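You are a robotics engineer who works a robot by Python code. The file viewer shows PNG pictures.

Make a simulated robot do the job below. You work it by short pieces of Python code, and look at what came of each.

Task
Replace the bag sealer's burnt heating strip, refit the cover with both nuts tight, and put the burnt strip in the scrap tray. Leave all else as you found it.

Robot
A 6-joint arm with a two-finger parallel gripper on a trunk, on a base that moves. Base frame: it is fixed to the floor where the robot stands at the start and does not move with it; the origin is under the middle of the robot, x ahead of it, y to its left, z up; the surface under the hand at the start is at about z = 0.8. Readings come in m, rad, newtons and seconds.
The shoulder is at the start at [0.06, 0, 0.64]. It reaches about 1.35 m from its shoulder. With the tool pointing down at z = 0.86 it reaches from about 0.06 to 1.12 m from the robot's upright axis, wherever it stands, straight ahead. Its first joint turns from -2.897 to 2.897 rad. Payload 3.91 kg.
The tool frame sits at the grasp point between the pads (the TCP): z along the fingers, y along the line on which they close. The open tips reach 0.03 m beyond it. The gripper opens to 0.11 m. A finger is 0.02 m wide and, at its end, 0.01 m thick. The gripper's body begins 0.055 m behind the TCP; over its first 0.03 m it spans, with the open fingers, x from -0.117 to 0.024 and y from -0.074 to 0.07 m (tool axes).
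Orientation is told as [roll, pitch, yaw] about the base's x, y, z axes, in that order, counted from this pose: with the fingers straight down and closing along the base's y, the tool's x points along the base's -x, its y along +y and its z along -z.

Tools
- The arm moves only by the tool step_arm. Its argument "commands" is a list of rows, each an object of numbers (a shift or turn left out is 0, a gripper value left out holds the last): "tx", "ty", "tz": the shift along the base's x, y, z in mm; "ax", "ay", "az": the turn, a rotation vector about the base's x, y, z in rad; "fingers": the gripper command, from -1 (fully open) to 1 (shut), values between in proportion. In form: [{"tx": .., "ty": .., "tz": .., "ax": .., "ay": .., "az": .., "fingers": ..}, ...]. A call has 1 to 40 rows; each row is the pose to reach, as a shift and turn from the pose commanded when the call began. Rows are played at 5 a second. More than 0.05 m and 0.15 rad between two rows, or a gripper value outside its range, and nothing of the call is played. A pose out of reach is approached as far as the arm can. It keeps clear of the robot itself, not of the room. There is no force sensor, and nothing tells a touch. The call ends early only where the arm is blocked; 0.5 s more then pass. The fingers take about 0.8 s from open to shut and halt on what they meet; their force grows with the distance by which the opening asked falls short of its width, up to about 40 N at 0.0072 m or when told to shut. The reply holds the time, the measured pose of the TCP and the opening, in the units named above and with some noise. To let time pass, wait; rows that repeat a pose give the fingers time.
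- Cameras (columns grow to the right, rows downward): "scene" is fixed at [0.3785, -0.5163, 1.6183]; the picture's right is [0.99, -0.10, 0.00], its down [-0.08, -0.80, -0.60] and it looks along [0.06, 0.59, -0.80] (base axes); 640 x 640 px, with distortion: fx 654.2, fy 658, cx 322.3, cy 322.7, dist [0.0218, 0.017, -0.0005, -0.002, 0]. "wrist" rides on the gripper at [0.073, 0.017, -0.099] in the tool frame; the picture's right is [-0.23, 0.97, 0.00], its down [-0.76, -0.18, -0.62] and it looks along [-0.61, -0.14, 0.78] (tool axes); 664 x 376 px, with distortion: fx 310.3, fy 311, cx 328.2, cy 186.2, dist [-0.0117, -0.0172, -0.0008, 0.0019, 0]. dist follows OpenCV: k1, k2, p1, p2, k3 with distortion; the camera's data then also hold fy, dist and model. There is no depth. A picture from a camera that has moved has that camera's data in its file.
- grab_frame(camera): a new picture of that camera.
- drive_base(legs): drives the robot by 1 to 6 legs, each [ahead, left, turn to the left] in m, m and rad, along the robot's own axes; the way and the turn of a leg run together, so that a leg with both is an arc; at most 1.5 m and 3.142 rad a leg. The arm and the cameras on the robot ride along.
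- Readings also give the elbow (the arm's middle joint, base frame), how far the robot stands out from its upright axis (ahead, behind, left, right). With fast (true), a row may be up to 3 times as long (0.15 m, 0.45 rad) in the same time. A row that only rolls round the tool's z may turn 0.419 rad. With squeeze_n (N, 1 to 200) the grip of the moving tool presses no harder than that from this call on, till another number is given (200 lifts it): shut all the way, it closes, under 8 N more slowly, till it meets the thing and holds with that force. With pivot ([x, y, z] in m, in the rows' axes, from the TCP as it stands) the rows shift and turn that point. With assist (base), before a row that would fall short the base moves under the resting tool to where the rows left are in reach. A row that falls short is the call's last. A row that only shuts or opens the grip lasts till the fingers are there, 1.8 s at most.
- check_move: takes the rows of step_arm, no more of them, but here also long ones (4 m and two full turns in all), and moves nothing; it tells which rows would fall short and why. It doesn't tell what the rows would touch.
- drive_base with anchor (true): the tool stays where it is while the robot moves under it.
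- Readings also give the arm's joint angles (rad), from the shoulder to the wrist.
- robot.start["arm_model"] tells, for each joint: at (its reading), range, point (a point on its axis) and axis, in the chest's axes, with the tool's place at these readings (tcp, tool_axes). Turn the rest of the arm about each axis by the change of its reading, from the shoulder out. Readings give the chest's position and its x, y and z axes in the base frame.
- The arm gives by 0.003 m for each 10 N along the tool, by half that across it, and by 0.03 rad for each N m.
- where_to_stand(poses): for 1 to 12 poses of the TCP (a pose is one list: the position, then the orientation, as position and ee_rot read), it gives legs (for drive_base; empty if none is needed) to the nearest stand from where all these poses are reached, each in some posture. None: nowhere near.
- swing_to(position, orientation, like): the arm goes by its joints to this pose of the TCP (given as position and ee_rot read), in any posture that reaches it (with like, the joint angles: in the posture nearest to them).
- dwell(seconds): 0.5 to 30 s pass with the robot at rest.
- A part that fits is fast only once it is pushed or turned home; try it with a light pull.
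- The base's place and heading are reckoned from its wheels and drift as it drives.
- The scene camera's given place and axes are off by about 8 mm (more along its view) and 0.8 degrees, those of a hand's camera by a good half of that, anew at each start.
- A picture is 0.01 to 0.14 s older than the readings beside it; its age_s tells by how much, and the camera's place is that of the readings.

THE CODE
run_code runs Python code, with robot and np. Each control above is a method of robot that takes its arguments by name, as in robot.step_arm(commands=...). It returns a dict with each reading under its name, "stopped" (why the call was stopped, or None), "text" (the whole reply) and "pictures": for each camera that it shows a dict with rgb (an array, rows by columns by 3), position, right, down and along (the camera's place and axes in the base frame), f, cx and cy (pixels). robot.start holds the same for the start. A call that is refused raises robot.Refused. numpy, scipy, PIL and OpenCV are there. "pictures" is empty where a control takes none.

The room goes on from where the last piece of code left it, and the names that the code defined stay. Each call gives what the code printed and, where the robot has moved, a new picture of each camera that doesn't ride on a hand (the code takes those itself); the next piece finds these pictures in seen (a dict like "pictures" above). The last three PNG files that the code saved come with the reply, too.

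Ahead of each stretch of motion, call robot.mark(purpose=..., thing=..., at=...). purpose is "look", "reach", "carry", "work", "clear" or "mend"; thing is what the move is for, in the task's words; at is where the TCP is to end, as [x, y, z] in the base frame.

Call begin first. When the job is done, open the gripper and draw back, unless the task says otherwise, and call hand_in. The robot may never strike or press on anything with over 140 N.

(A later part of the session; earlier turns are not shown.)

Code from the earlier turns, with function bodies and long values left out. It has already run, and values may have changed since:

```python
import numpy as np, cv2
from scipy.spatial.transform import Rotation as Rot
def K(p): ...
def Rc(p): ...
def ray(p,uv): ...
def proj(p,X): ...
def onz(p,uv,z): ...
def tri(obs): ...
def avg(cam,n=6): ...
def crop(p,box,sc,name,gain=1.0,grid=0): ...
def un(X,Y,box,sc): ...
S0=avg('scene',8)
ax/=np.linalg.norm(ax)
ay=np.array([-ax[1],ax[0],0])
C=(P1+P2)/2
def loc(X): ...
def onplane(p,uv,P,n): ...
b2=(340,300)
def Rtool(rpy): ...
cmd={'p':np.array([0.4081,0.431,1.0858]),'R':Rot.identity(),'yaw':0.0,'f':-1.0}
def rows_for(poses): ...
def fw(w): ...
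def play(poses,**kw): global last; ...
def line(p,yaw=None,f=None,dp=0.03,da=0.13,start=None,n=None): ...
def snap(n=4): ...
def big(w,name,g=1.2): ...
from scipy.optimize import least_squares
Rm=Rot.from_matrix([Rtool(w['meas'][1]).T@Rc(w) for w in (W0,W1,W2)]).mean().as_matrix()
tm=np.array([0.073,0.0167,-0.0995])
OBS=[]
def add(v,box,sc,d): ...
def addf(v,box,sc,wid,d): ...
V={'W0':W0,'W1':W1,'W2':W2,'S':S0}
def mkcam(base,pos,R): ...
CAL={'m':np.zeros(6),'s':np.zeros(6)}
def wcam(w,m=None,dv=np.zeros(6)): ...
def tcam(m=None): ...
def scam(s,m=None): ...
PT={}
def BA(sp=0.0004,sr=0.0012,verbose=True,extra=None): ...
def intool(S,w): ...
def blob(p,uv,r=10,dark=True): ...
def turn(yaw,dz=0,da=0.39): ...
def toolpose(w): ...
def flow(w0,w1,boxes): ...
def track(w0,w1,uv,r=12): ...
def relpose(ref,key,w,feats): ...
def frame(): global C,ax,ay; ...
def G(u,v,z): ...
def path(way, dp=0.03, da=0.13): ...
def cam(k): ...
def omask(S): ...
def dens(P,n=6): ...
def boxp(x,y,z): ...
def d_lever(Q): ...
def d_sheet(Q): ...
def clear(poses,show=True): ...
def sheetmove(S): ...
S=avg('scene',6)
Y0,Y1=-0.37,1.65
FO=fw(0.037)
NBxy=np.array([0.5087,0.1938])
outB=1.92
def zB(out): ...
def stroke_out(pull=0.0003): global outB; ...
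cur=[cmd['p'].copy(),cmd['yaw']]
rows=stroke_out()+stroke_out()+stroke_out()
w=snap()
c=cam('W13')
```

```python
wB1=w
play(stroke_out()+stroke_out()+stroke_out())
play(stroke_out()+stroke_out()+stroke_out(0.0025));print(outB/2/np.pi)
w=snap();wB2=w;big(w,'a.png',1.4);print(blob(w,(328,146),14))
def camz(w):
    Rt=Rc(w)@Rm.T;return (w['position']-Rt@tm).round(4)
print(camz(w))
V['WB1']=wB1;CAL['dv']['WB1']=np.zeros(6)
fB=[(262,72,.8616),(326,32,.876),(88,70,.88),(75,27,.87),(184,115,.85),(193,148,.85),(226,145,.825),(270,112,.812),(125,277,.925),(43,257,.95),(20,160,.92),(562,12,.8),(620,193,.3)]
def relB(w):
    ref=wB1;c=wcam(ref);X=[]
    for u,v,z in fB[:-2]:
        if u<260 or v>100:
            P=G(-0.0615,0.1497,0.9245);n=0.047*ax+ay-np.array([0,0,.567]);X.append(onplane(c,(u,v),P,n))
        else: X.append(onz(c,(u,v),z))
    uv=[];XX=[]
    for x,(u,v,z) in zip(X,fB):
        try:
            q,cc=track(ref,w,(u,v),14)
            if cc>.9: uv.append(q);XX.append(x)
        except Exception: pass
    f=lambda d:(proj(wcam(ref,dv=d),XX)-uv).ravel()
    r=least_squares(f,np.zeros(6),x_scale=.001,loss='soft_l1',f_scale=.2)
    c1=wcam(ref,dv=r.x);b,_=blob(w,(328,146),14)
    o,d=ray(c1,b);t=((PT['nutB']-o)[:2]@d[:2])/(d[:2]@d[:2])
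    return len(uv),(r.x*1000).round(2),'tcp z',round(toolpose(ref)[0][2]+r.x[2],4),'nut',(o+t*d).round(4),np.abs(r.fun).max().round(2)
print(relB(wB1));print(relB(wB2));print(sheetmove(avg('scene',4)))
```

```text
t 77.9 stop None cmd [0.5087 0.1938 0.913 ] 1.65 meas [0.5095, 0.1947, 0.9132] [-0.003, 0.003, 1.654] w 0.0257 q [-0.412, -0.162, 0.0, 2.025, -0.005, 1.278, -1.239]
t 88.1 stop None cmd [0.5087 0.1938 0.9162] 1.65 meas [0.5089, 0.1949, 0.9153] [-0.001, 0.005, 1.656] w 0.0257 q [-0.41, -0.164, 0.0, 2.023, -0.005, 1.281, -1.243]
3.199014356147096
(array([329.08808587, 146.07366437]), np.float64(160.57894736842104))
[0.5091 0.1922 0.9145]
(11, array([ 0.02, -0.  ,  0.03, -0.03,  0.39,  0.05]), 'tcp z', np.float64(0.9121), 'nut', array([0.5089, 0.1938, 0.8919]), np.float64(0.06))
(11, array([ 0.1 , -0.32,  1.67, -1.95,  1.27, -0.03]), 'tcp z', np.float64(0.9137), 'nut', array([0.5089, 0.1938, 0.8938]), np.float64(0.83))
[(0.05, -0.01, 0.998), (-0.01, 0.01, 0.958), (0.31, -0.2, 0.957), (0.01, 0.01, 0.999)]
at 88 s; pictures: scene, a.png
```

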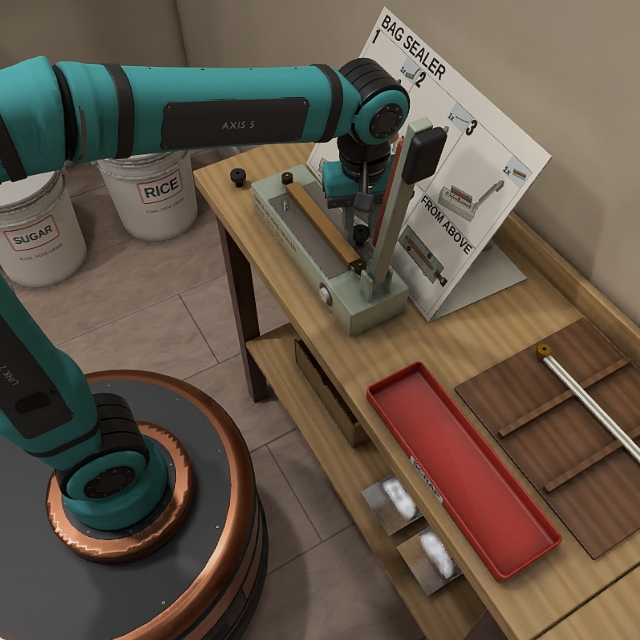

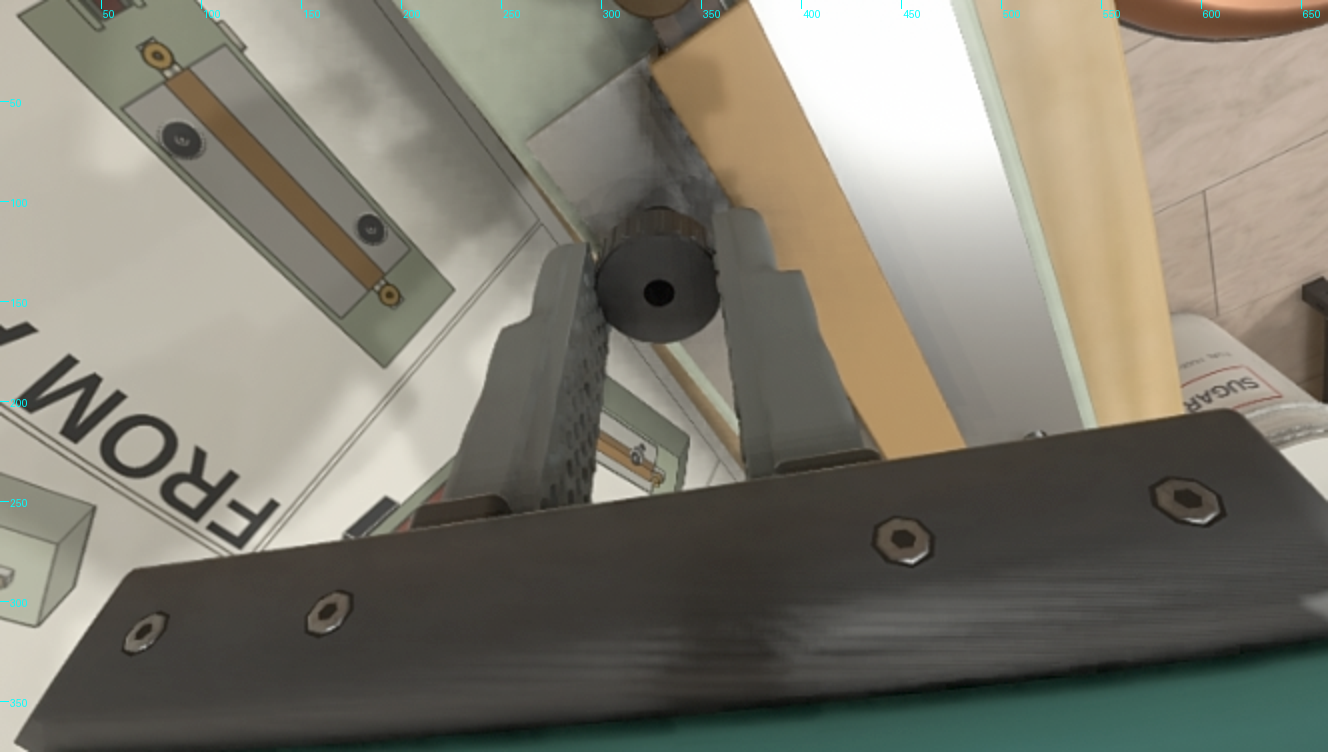

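```python
cur[0]=np.r_[NBxy,zB(outB)+.0005]
play(stroke_out()+stroke_out(0.0028));print(outB/2/np.pi)
w=snap();big(w,'a.png',1.4);print(blob(w,(328,146),14),camz(w));print(relB(w))
```

```text
t 94.8 stop None cmd [0.5087 0.1938 0.9171] 1.65 meas [0.509, 0.1928, 0.9145] [0.003, 0.003, 1.652] w 0.026 q [-0.41, -0.162, 0.0, 2.021, -0.003, 1.285, -1.241]
3.842000326238353
(array([328.85547663, 144.77006051]), np.float64(162.90000000000003)) [0.5093 0.1938 0.9133]
(10, array([ 0.06,  0.21,  2.33, -0.45,  2.56, -4.31]), 'tcp z', np.float64(0.9144), 'nut', array([0.5089, 0.1938, 0.8943]), np.float64(0.19))
at 95 s; pictures: scene, a.png
```

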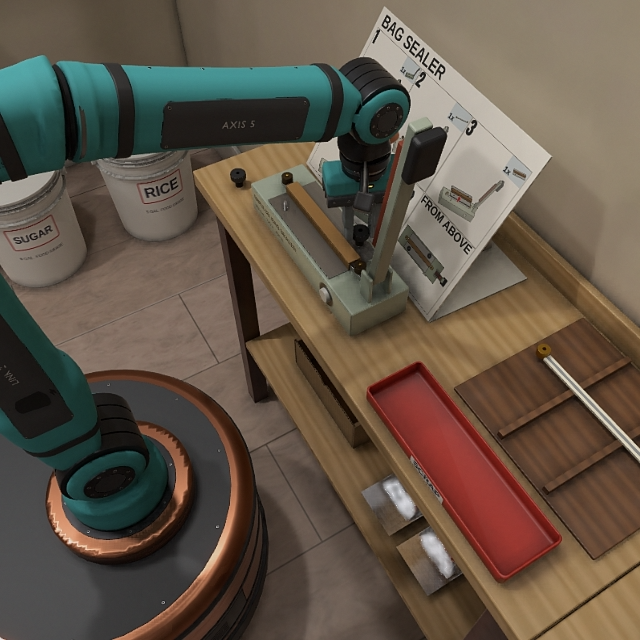

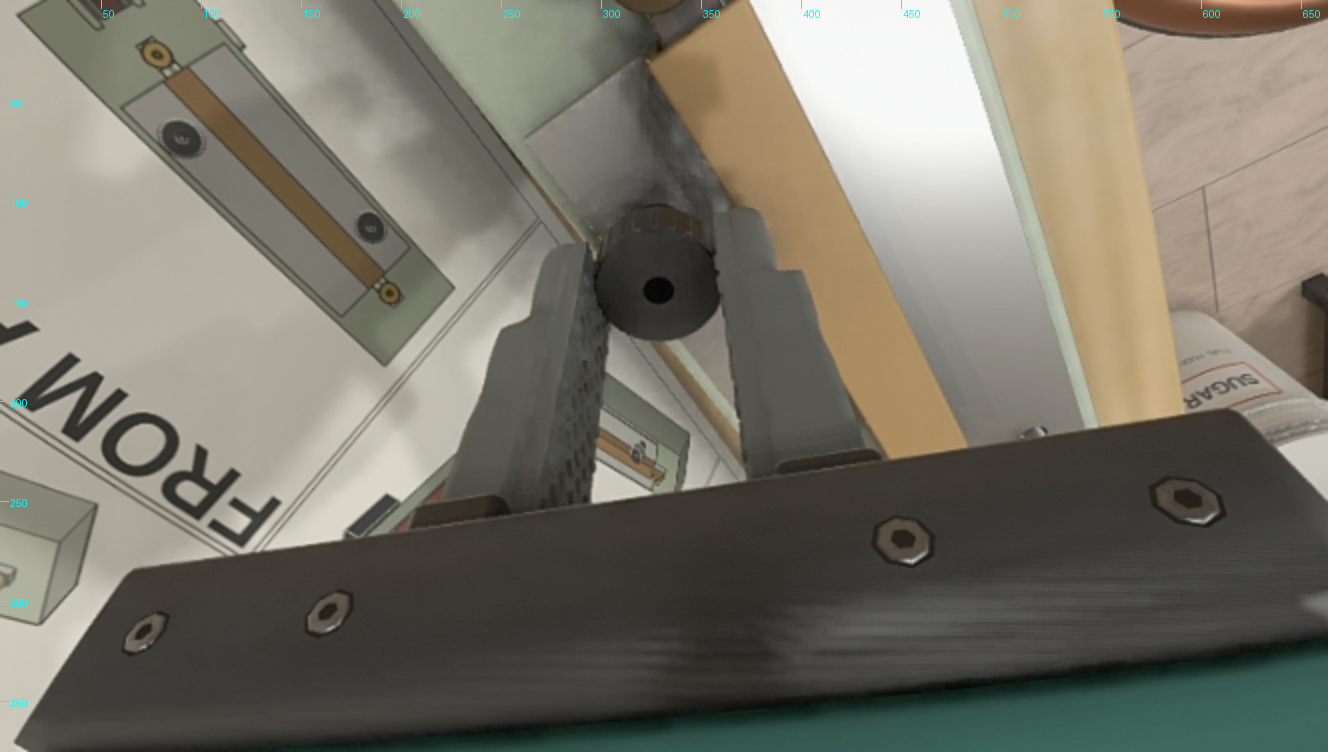

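```python
cur[0]=np.r_[NBxy,zB(outB)+.0005]
play(stroke_out(0.0028));print(outB/2/np.pi)
w=snap();big(w,'a.png',1.4);print(blob(w,(328,146),14),camz(w));print(relB(w))
```

```text
t 98.5 stop None cmd [0.5087 0.1938 0.9175] 1.65 meas [0.509, 0.1927, 0.9146] [0.003, 0.004, 1.652] w 0.0259 q [-0.41, -0.162, 0.0, 2.021, -0.005, 1.286, -1.241]
4.163493311283982
(array([328.95636803, 145.51039062]), np.float64(163.33802816901408)) [0.5091 0.1929 0.9145]
(10, array([ 0.03,  0.04,  2.38, -1.91,  2.44, -2.45]), 'tcp z', np.float64(0.9144), 'nut', array([0.5088, 0.1938, 0.8946]), np.float64(0.18))
at 98 s; pictures: scene, a.png
```

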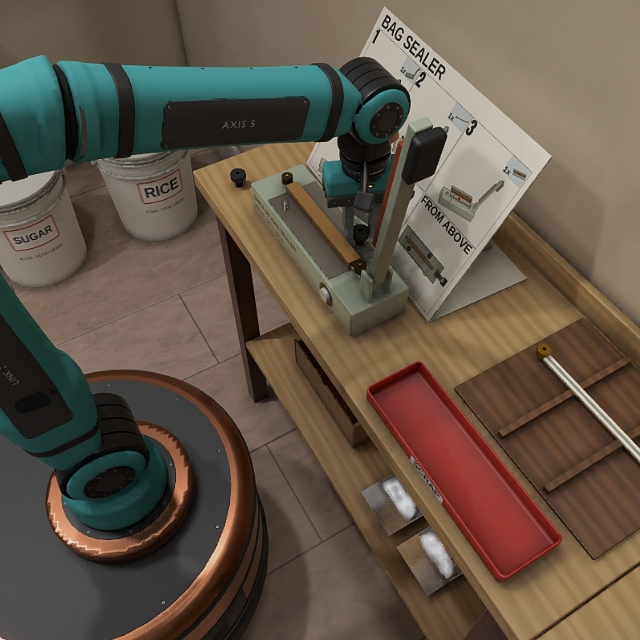

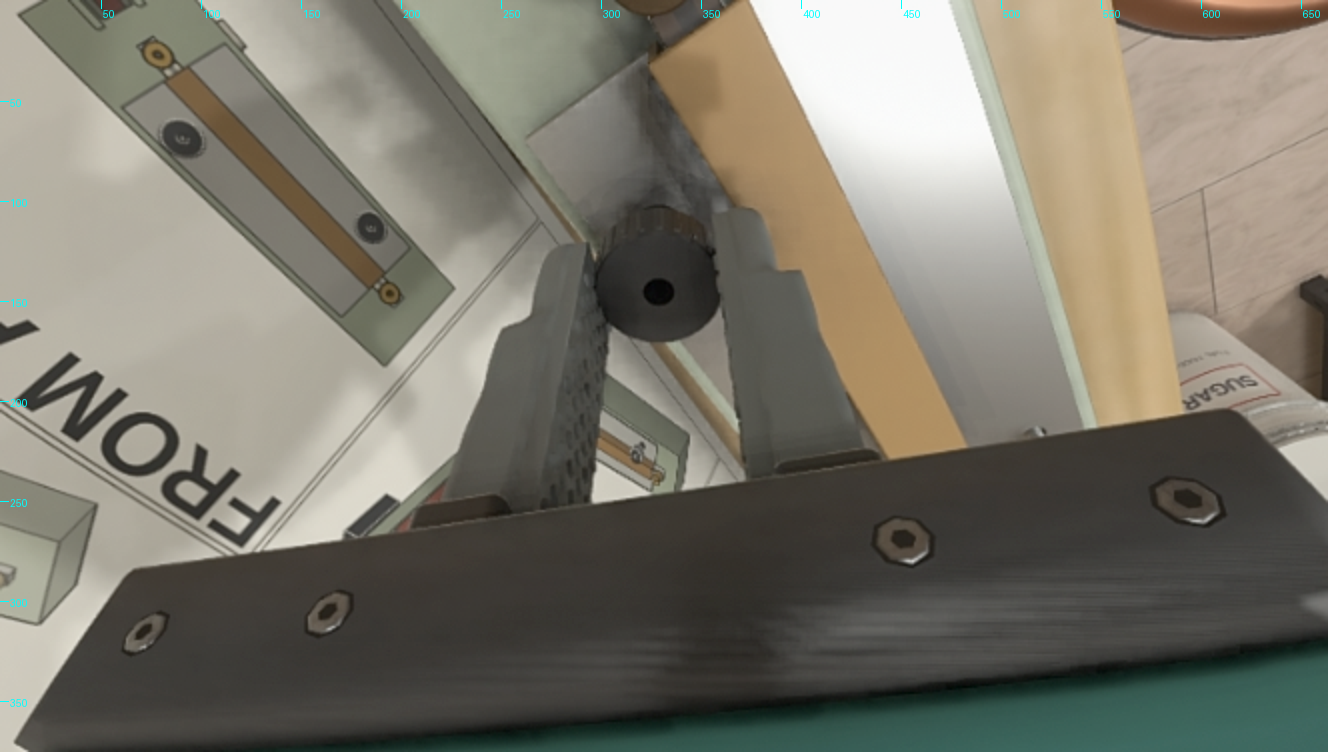

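```python
cur[0]=np.r_[NBxy,zB(outB)+.0003]
play(stroke_out(0.0028));print(outB/2/np.pi)
w=snap();big(w,'a.png',1.4);print(blob(w,(328,146),14),camz(w));print(relB(w))
```

```text
t 101.9 stop None cmd [0.5087 0.1938 0.9178] 1.65 meas [0.5091, 0.1938, 0.9177] [0.001, 0.003, 1.65] w 0.0255 q [-0.41, -0.164, 0.0, 2.018, -0.003, 1.29, -1.237]
4.48498629632961
(array([329.2796517 , 146.33595401]), np.float64(162.04109589041096)) [0.5079 0.1937 0.9163]
(9, array([-0.23,  0.08,  6.07, -2.12,  5.45, -4.53]), 'tcp z', np.float64(0.9181), 'nut', array([0.5084, 0.1939, 0.899 ]), np.float64(0.4))
at 102 s; pictures: scene, a.png
```

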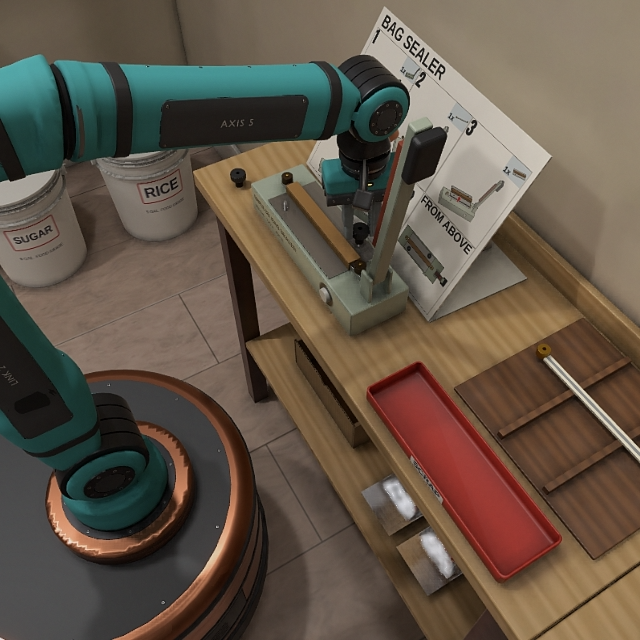

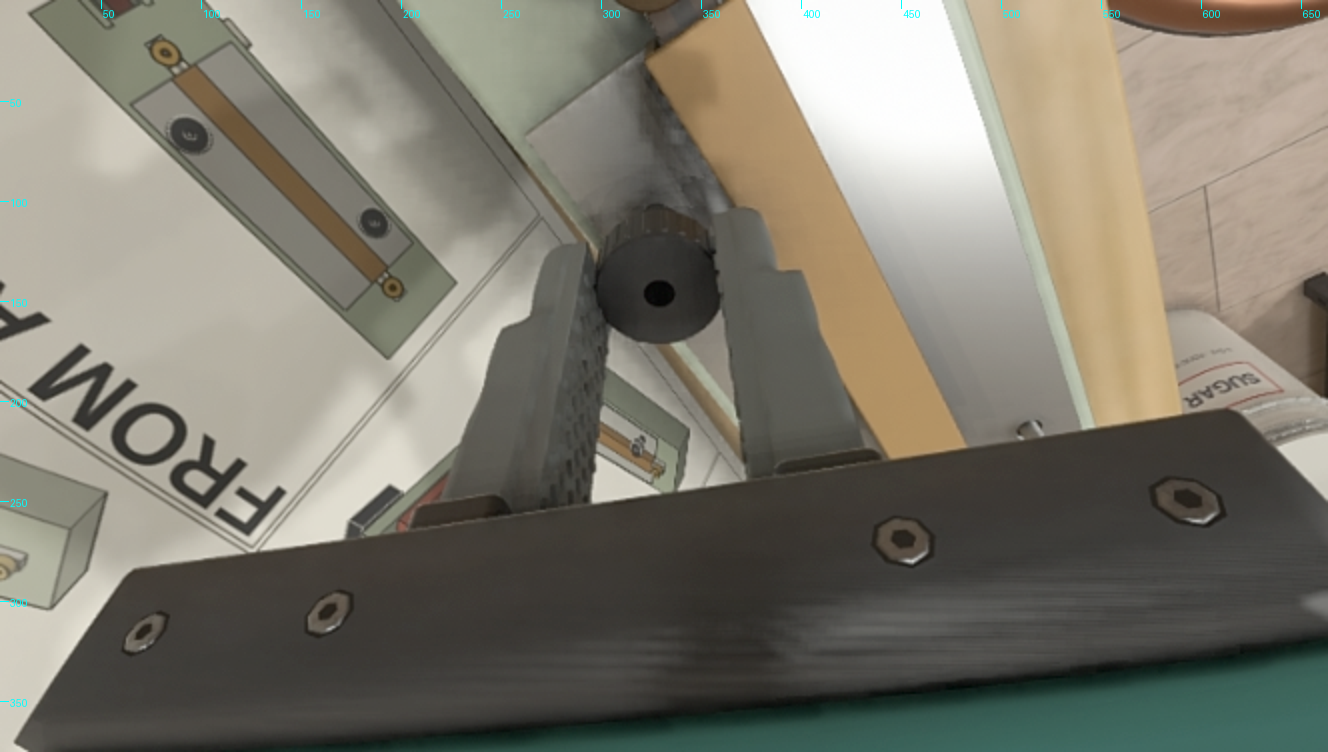

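```python
PB=G(-0.222,0.022,0);p0=cmd['p'].copy()
rows=path([(p0+[0,0,.012],1.65,None),(p0+[0,0,.028],1.65,None),(G(0.02,0.02,0.962),1.7,None),(G(-0.13,0.015,0.958),1.75,None),(G(-0.208,0.021,0.93),1.75,None),(PB+[0,0,.885],1.75,None),(PB+[0,0,.856],1.75,None)],dp=0.028)
rows+=[(PB+[0,0,.850],1.75,1.),(PB+[0,0,.8475],1.75,1.),(PB+[0,0,.8458],1.75,1.)]
clear(rows)
robot.mark(purpose='carry',thing='right cover nut',at=[float(PB[0]),float(PB[1]),0.846])
play(rows)
w=snap();big(w,'a.png',1.2);print(blob(w,(328,146),14),camz(w))
S=avg('scene',6);crop(S,(215,120,305,210),10,'b.png',1.6)
```

```text
{('cam', 'lever'): (0.0128, 0, 1.65)}
t 105.8 stop None cmd [0.3787 0.4499 0.8458] 1.75 meas [0.3788, 0.4507, 0.8476] [0.004, 0.003, 1.751] w 0.0255 q [-0.956, -0.024, 0.0, 2.012, 0.0, 1.155, -0.794]
(array([329.21169036, 146.87519747]), np.float64(116.60526315789473)) [0.3772 0.449  0.8467]
at 106 s; pictures: scene, a.png, b.png
```

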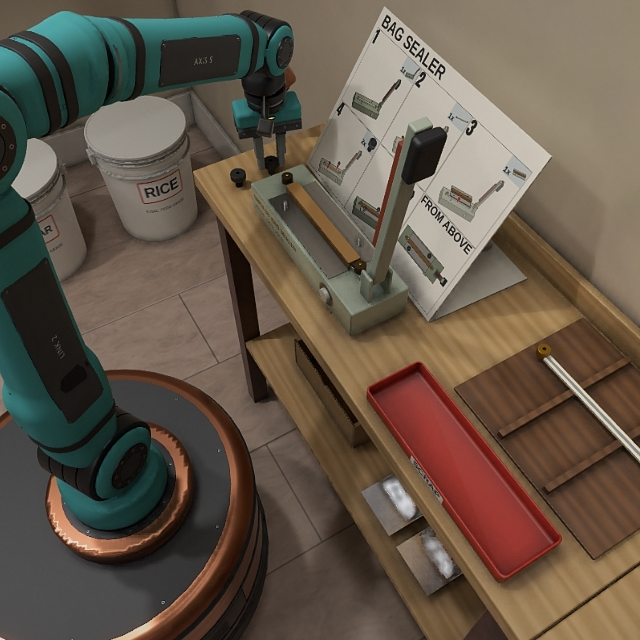

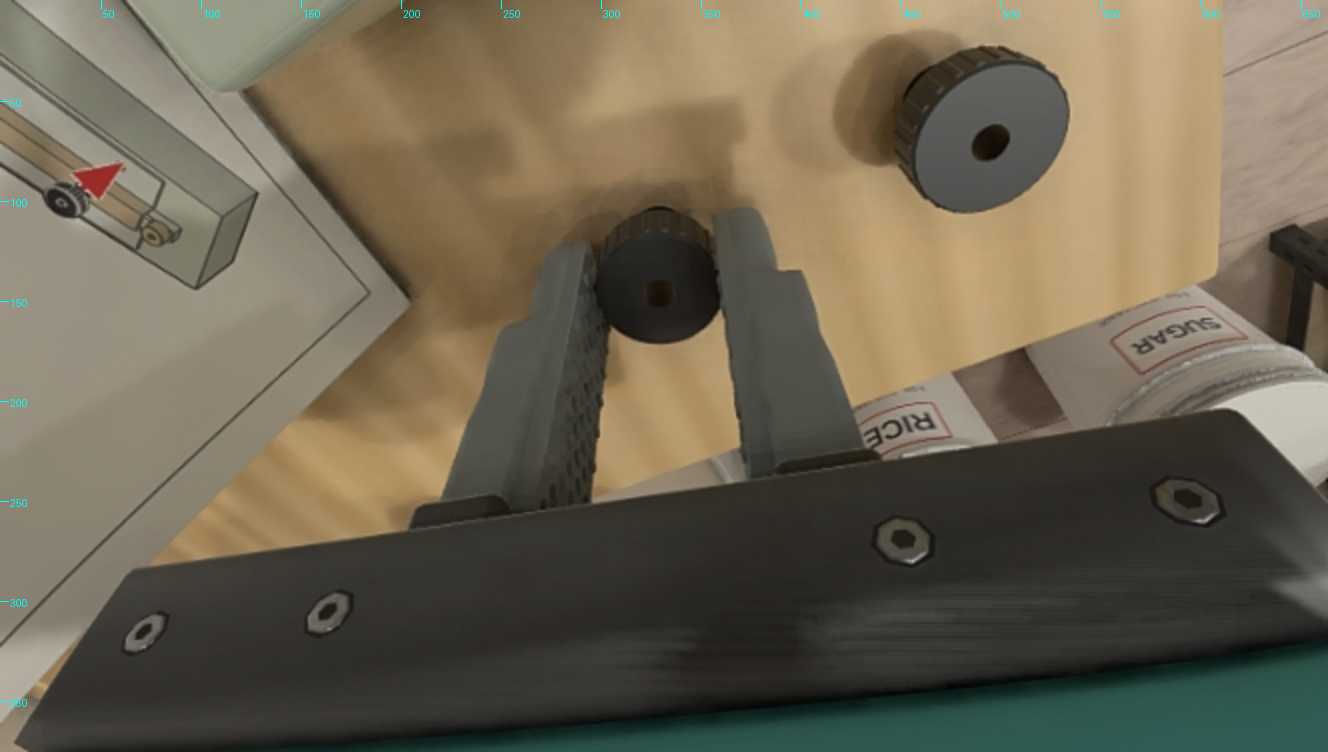

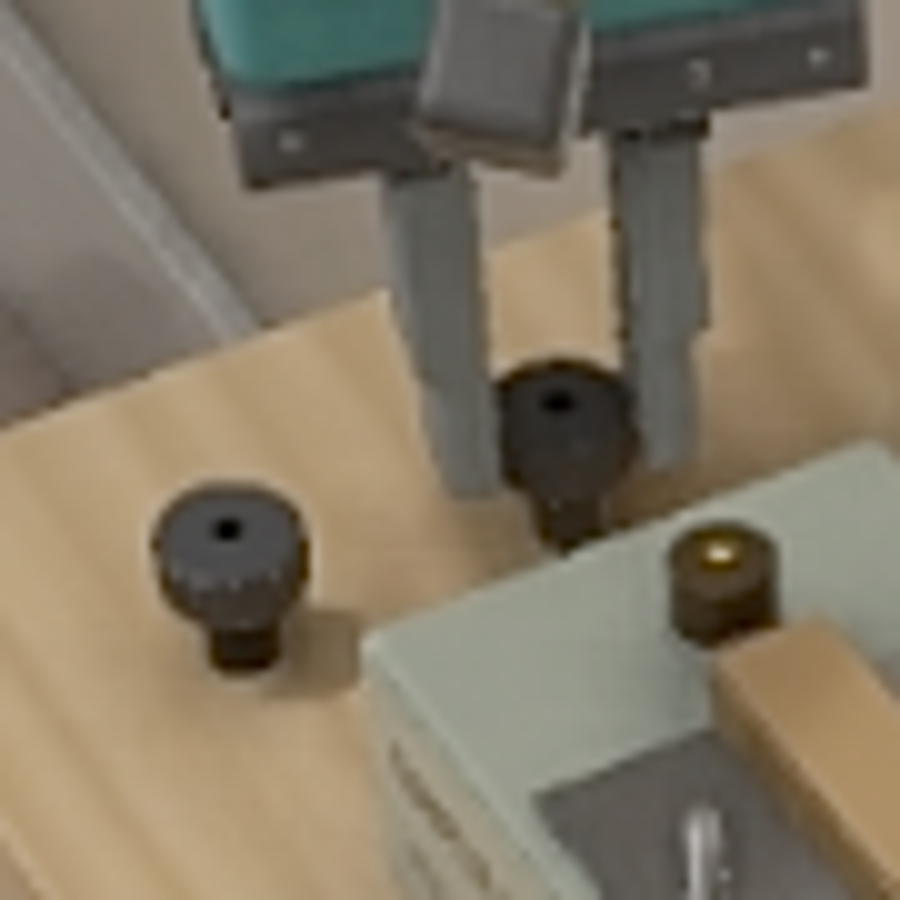

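```python
frame();TH=np.arctan2(ax[1],ax[0]);YW=TH+np.pi;print(C,TH,YW)
SH=np.array([0.061,0.0])
def clear2(poses):
    clear(poses);best=(9,)
    L=np.array([G(u,v,0)[:2] for u in(.18,.21,.24) for v in(-.025,.025)])
    for i,(p,yaw,f) in enumerate(poses):
        d=p[:2]-SH;n=np.linalg.norm(d);d=d/n;t=np.clip((L-SH)@d,0,n);dd=np.linalg.norm(L-SH-t[:,None]*d,axis=1).min()-0.052
        if dd<best[0]: best=(round(float(dd),3),i)
    print('forearm-lever',best)
def after(rows,way,**kw):
    keep=dict(cmd);cmd.update(p=np.array(rows[-1][0]),yaw=rows[-1][1],f=rows[-1][2]);r=path(way,**kw);cmd.update(keep);return r
GC=G(0.02,0.0003,0.8945)
r1=[(cmd['p']+[0,0,.0008],1.75,fw(0.030)),(cmd['p']+[0,0,.0008],1.75,fw(.040))]
r2=after(r1,[(PB+[0,0,.875],1.75,None),(G(-0.205,0.02,0.925),1.8,None),(G(-0.12,0.008,0.955),1.92,None),(G(-0.02,0.001,0.955),YW,fw(.037)),(GC+[0,0,.035],YW,None)],dp=0.03)
clear2(r1+r2)
robot.mark(purpose='clear',thing='right cover nut',at=[float(PB[0]),float(PB[1]),0.875])
play(r1+r2[:1])
robot.mark(purpose='reach',thing='cover',at=GC.tolist())
play(r2[1:])
w=snap();V['W14']=w;big(w,'a.png',1.3)
crop(w,(200,0,480,250),5,'b.png',1.3,grid=10)
c=wcam(w)
for k in ('C1','C2','R1','R2','pin1'): print(k,proj(c,PT[k]))
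```

```text
[0.45306888 0.23960222 0.        ] -1.132044518680393 2.0095481349094
{}
forearm-lever (0.106, 12)
t 107.4 stop None cmd [0.3787 0.4499 0.8743] 1.75 meas [0.3789, 0.4507, 0.8745] [0.005, 0.004, 1.752] w 0.04 q [-0.956, -0.038, 0.0, 1.976, 0.0, 1.208, -0.794]
t 109.9 stop None cmd [0.4618 0.2216 0.9295] 2.01 meas [0.4621, 0.2217, 0.9316] [0.006, -0.001, 2.007] w 0.0368 q [-0.504, -0.218, 0.0, 2.04, 0.002, 1.323, -1.504]
C1 [[422.58286192 232.63191784]]
C2 [[306.86929167 250.18262096]]
R1 [[378.96731119 254.77390361]]
R2 [[350.89339781 258.78567408]]
pin1 [[368.76308745 276.01329673]]
at 110 s; pictures: scene, a.png, b.png
```

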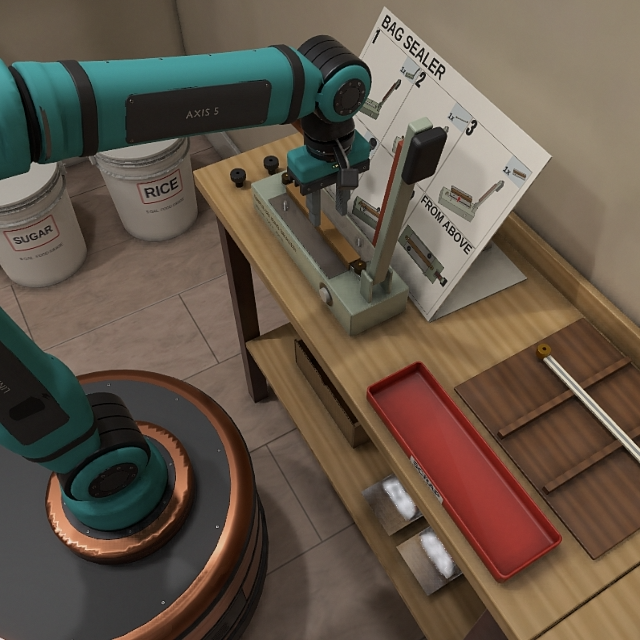

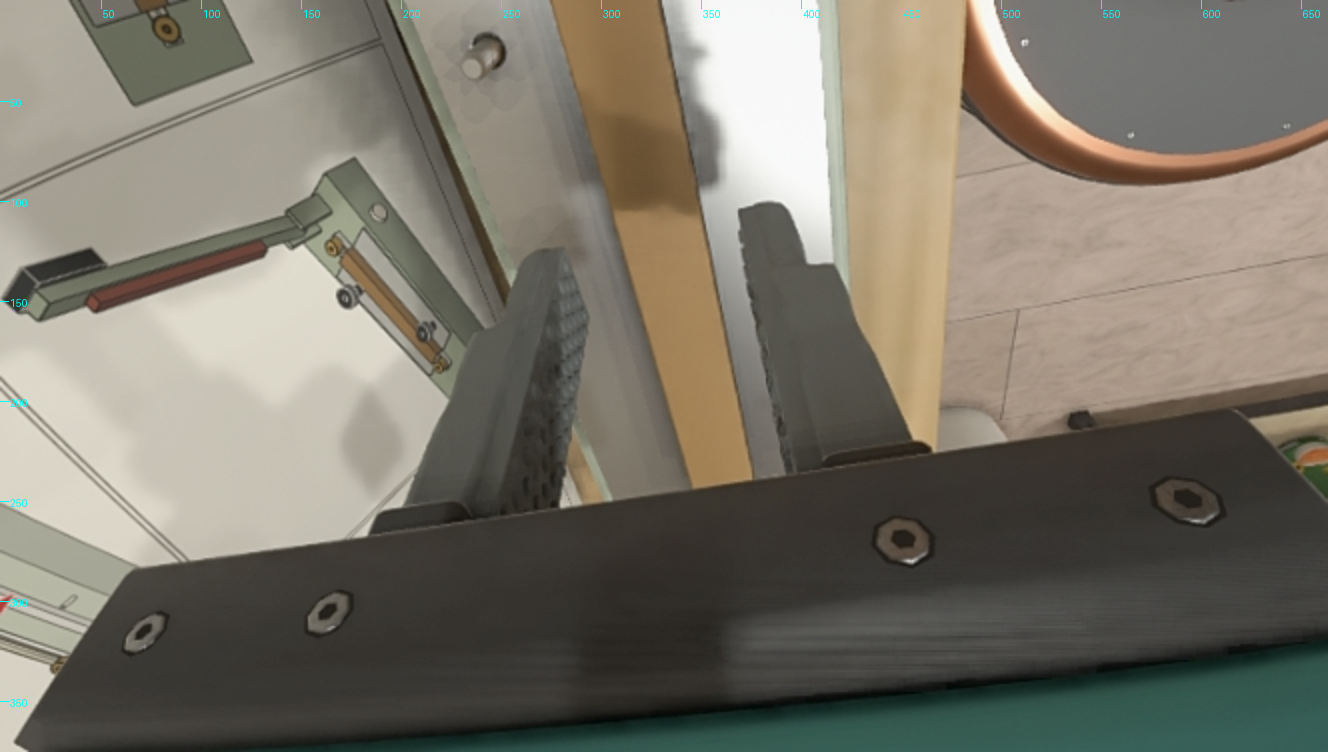

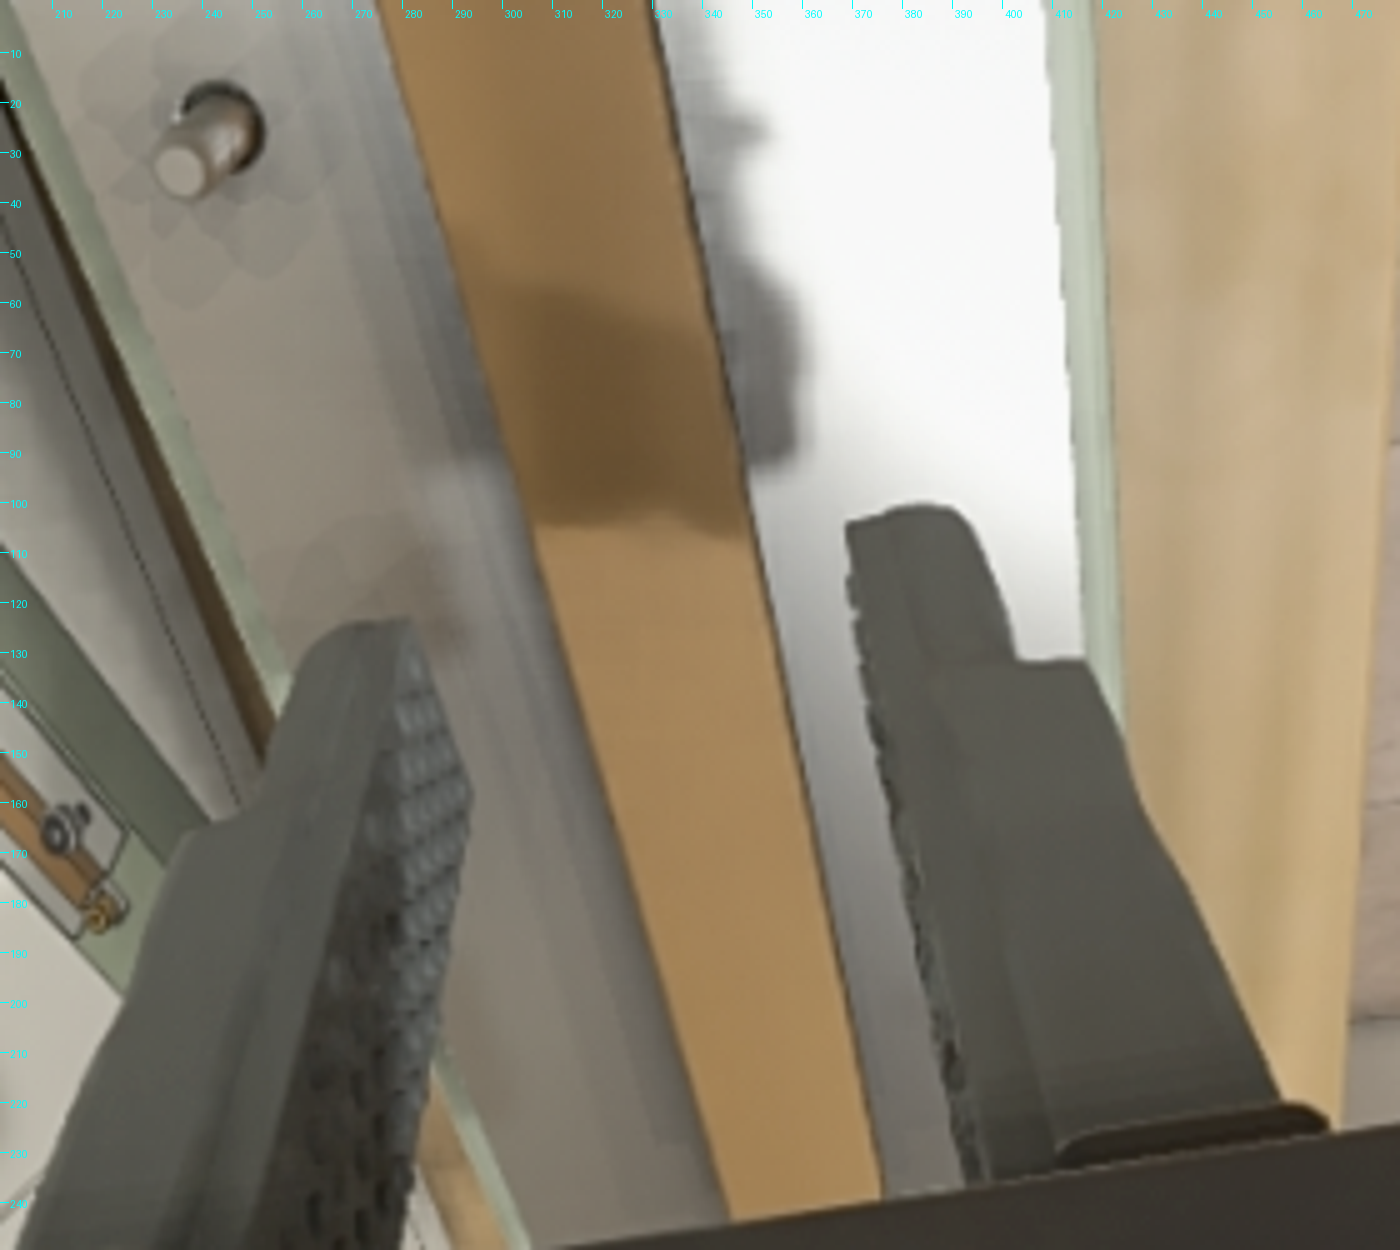

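```python
c=wcam(V['W14'])
def onaxis(c,uv,P):
    o,d=ray(c,uv);t=((P-o)[:2]@d[:2])/(d[:2]@d[:2]);return o+t*d
print('stud top',onaxis(c,un(181,171,(200,0),5),PT['nutB']),'hole',loc(onz(c,un(221,127,(200,0),5),.8615)))
print([loc(onz(c,un(*a,(200,0),5),.8763)) for a in [(380,5),(730,1218),(648,5),(884,1190)]])
play(line(GC,dp=0.012)+[(GC,YW,1.0)])
WC0=snap(6);big(WC0,'a.png',1.3);print(camz(WC0))
robot.mark(purpose='carry',thing='cover',at=G(0.487,0.087,0.845).tolist())
play(line(GC+[0,0,.035],dp=0.009))
WC1=snap(6);big(WC1,'b.png',1.3);print(camz(WC1))
S=avg('scene',6);crop(S,(240,150,420,340),7,'c.png',1.3)
```

```text
stud top [0.50842138 0.19396944 0.87996628] hole [0.0647 0.0314 0.8615]
[array([0.0723, 0.0108, 0.8763]), array([-0.0814,  0.0111,  0.8763]), array([ 0.0673, -0.0107,  0.8763]), array([-0.0804, -0.011 ,  0.8763])]
t 111.4 stop None cmd [0.4618 0.2216 0.8945] 2.01 meas [0.4623, 0.2217, 0.8948] [0.006, 0.002, 2.007] w 0.0215 q [-0.506, -0.206, 0.0, 2.098, -0.002, 1.255, -1.501]
[0.4616 0.2209 0.8943]
t 112.7 stop None cmd [0.4618 0.2216 0.9295] 2.01 meas [0.4635, 0.2219, 0.9299] [0.008, 0.004, 2.006] w 0.0215 q [-0.506, -0.216, 0.0, 2.042, -0.003, 1.321, -1.499]
[0.4618 0.2209 0.9292]
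at 113 s; pictures: scene, a.png, b.png, c.png
```

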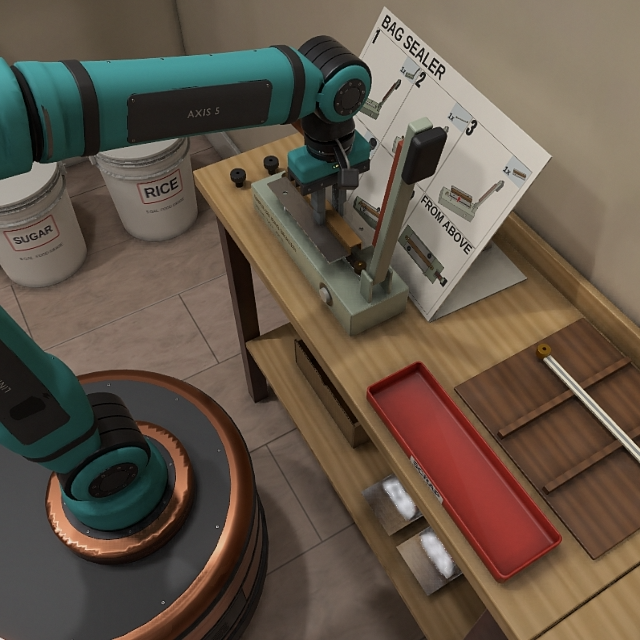

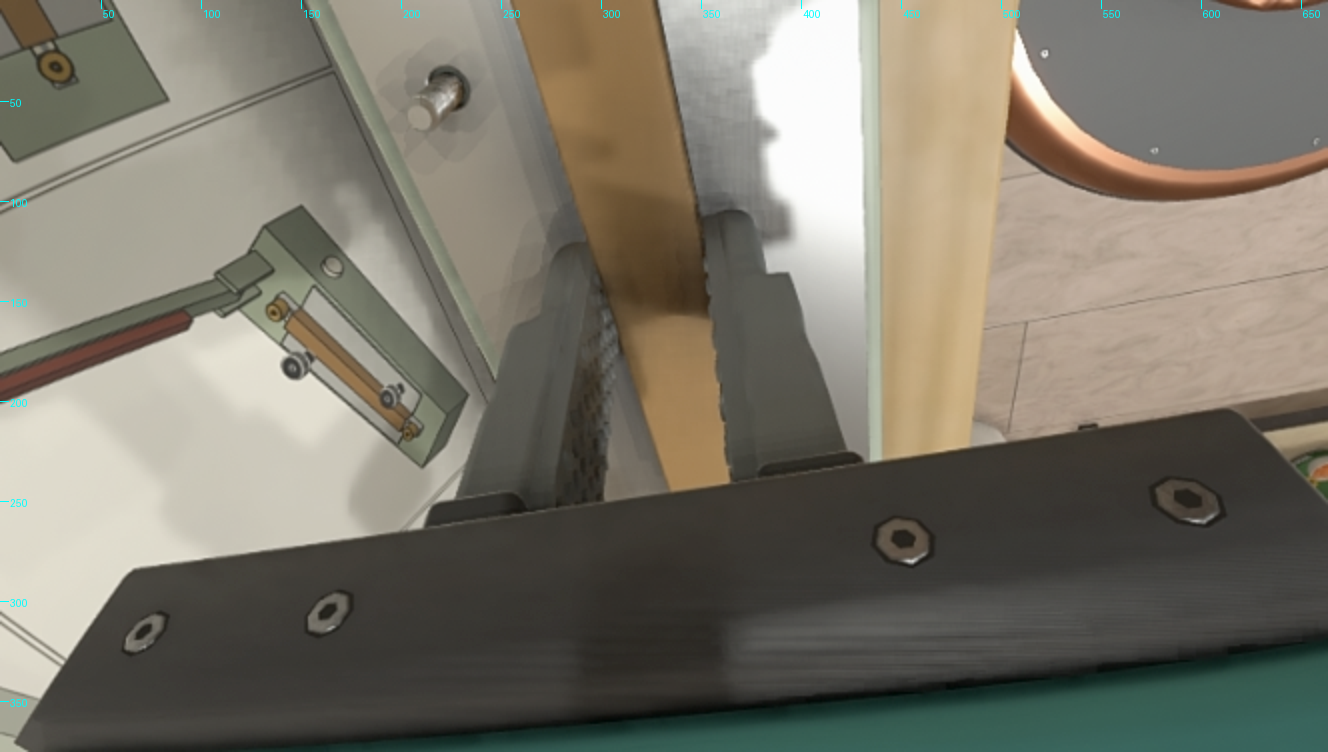

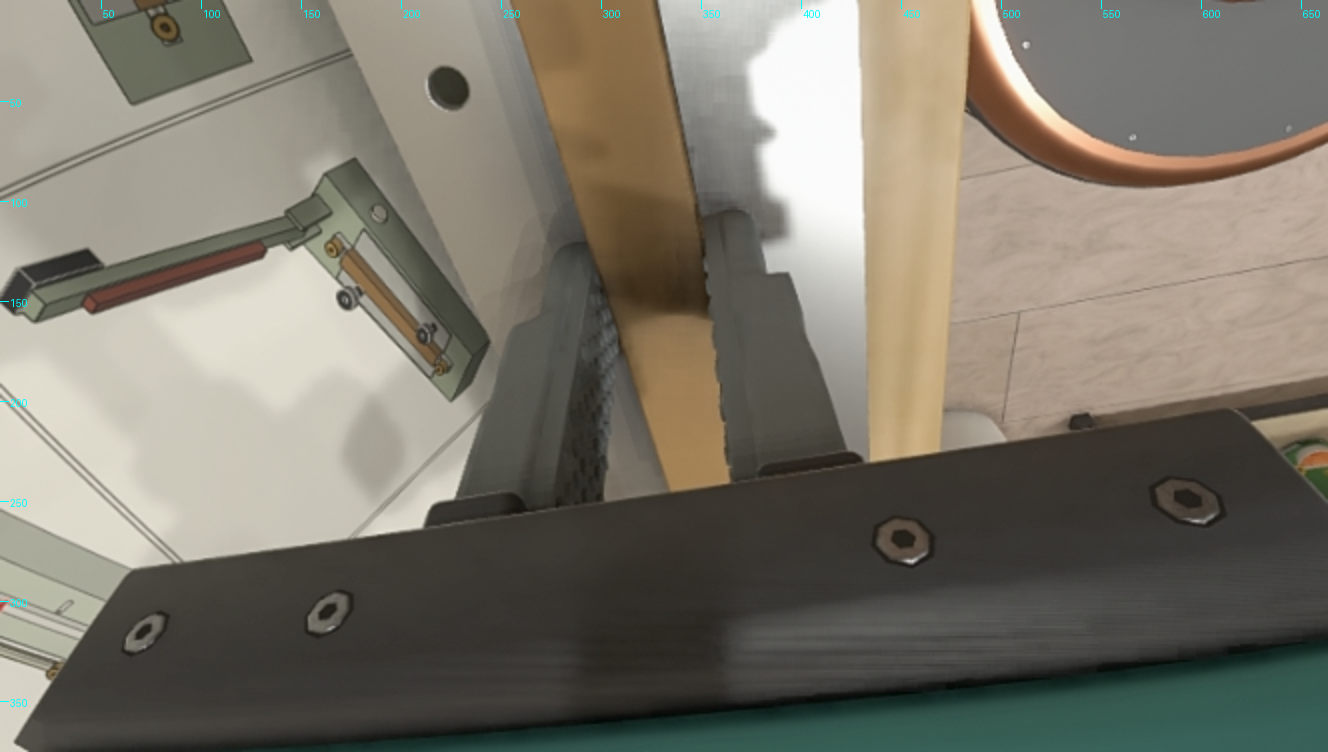

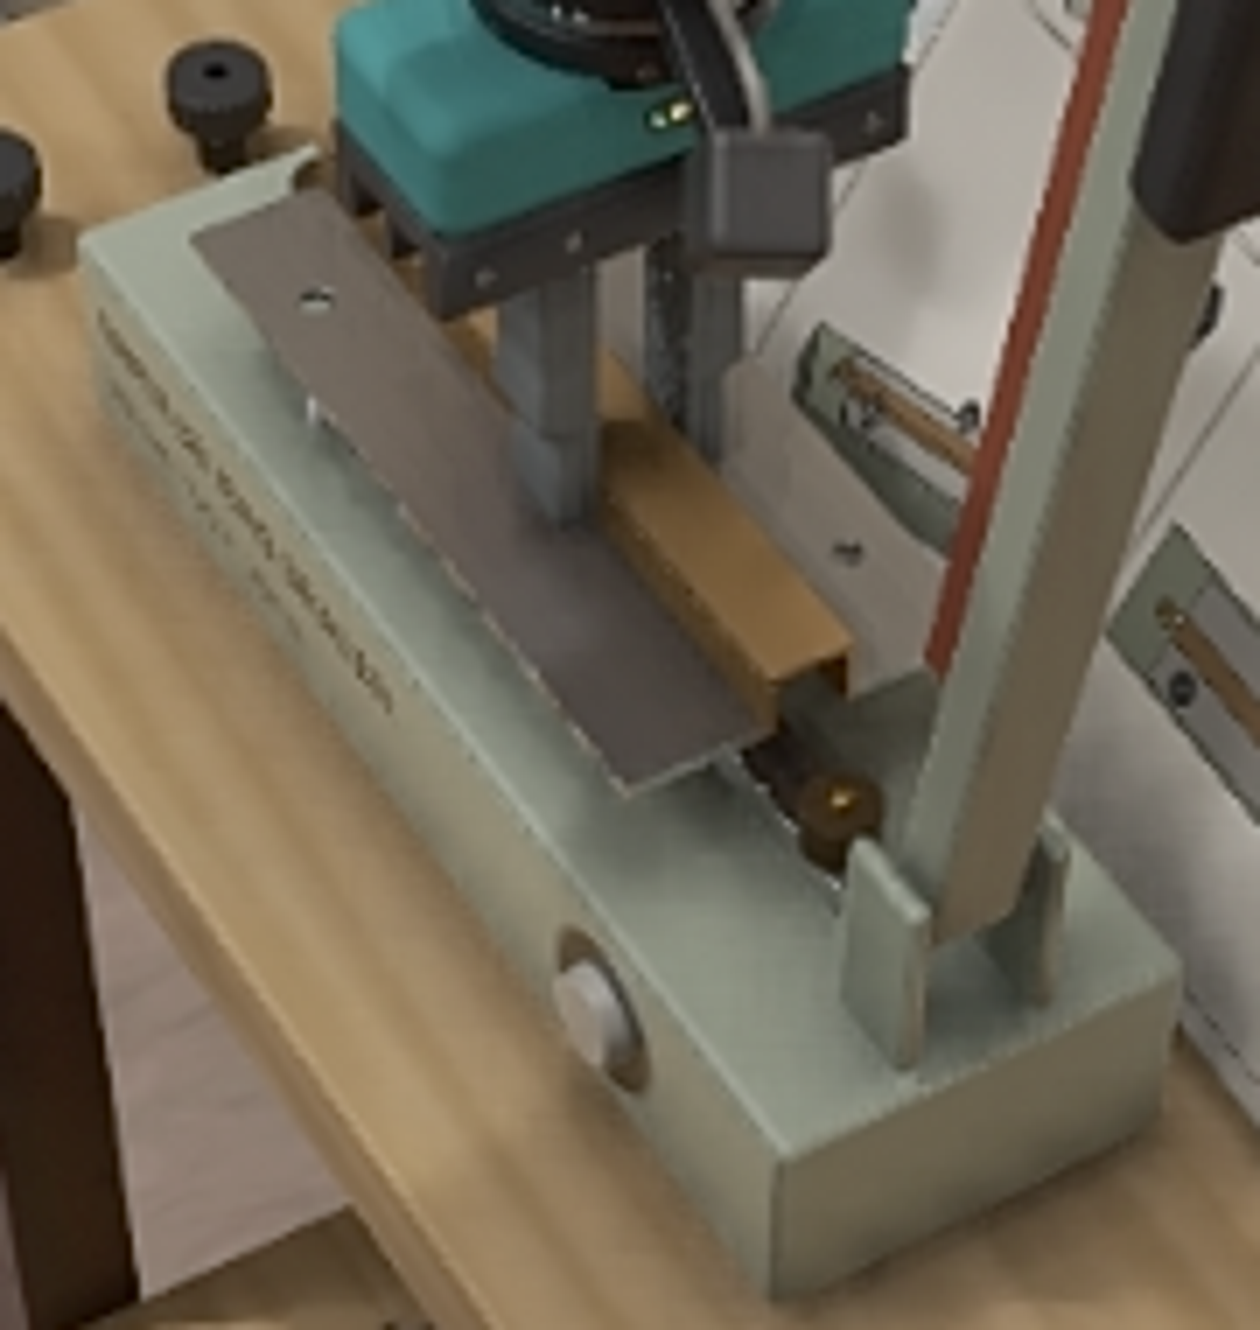

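```python
SC1=S
c=scam(S0)
X,e=tri([(c,un(817,195,b2,4)),(cam('W12'),un(96,535,(0,0),2))]);print('eye',X,loc(X),e)
for k,a,z in [('tray1',(107,355),.818),('tray2',(318,243),.818),('tray3',(890,955),.818),('tray4',(648,1120),.818),('board1',(457,355),.803),('board2',(977,68),.803),('board3',(1015,1037),.803),('rail1a',(640,527),.812),('rail1b',(1155,232),.812),('rail2a',(820,750),.812),('strip0',(828,228),.816),('stripedge',(1199,625),.816)]:
    X=onz(c,un(*a,b2,4),z);print(k,loc(X))
rows=path([(G(0.02,-0.03,0.94),YW,None),(G(0.045,-0.115,0.945),YW,None),(G(0.14,-0.145,0.945),YW,None),(G(0.3,-0.14,0.945),YW,None),(G(0.43,-0.08,0.94),YW,None),(G(0.482,0.03,0.92),YW,None),(G(0.487,0.083,0.89),YW,None)],dp=0.036)
clear2(rows);print(len(rows));print(robot.check_move(commands=rows_for(rows))['text'])
```

```text
eye [ 0.75714671 -0.00531923  0.82949098] [0.3509 0.1712 0.8295] [np.float64(0.0011300464865850693), np.float64(0.0011300464865851639)]
tray1 [ 0.2712 -0.0842  0.818 ]
tray2 [0.2702 0.0082 0.818 ]
tray3 [0.5703 0.0086 0.818 ]
tray4 [ 0.5708 -0.0868  0.818 ]
board1 [0.3278 0.0311 0.803 ]
board2 [0.3261 0.2861 0.803 ]
board3 [0.6063 0.0317 0.803 ]
rail1a [0.4175 0.0392 0.812 ]
rail1b [0.4188 0.2814 0.812 ]
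rail2a [0.5089 0.038  0.812 ]
strip0 [0.3584 0.1756 0.816 ]
stripedge [0.5394 0.1741 0.816 ]
{}
forearm-lever (0.072, 19)
20
every row is in reach
at 113 s; pictures: scene
```

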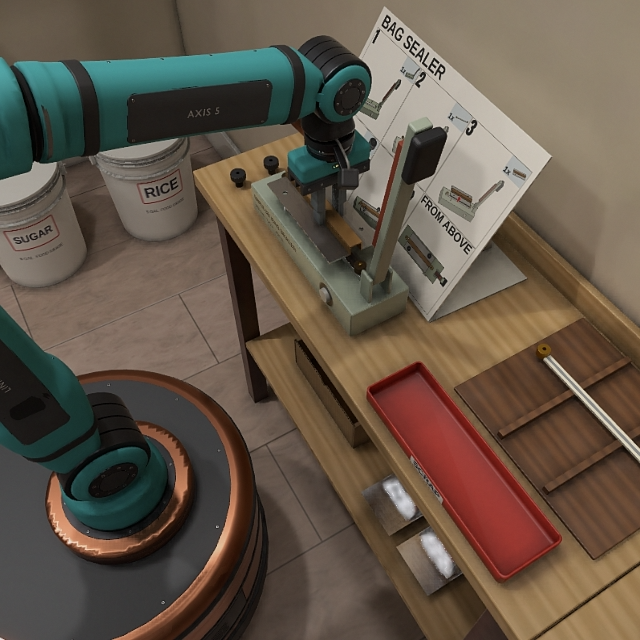

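```python
rows=path([(G(0.02,-0.03,0.94),YW,None),(G(0.045,-0.115,0.945),YW,None),(G(0.14,-0.145,0.945),YW,None),(G(0.3,-0.14,0.945),YW,None),(G(0.43,-0.08,0.94),YW,None),(G(0.48,0.03,0.92),YW,None),(G(0.484,0.083,0.885),YW,None)],dp=0.036)
robot.mark(purpose='carry',thing='cover',at=G(0.484,0.083,0.851).tolist())
play(rows)
w=snap(6);V['W15']=w;big(w,'a.png',1.3);print(camz(w))
S=avg('scene',8);SB=S;crop(S,(240,150,420,340),7,'c.png',1.3)
crop(S0,(470,320,640,520),7,'b.png',1.4,grid=10)
```

```text
t 117.9 stop None cmd [ 0.7338 -0.1633  0.885 ] 2.01 meas [0.734, -0.1628, 0.8848] [0.002, 0.0, 2.01] w 0.0215 q [0.237, 0.183, 0.0, 1.693, -0.002, 1.264, -2.246]
[ 0.7331 -0.1635  0.8848]
at 118 s; pictures: scene, a.png, c.png, b.png
```

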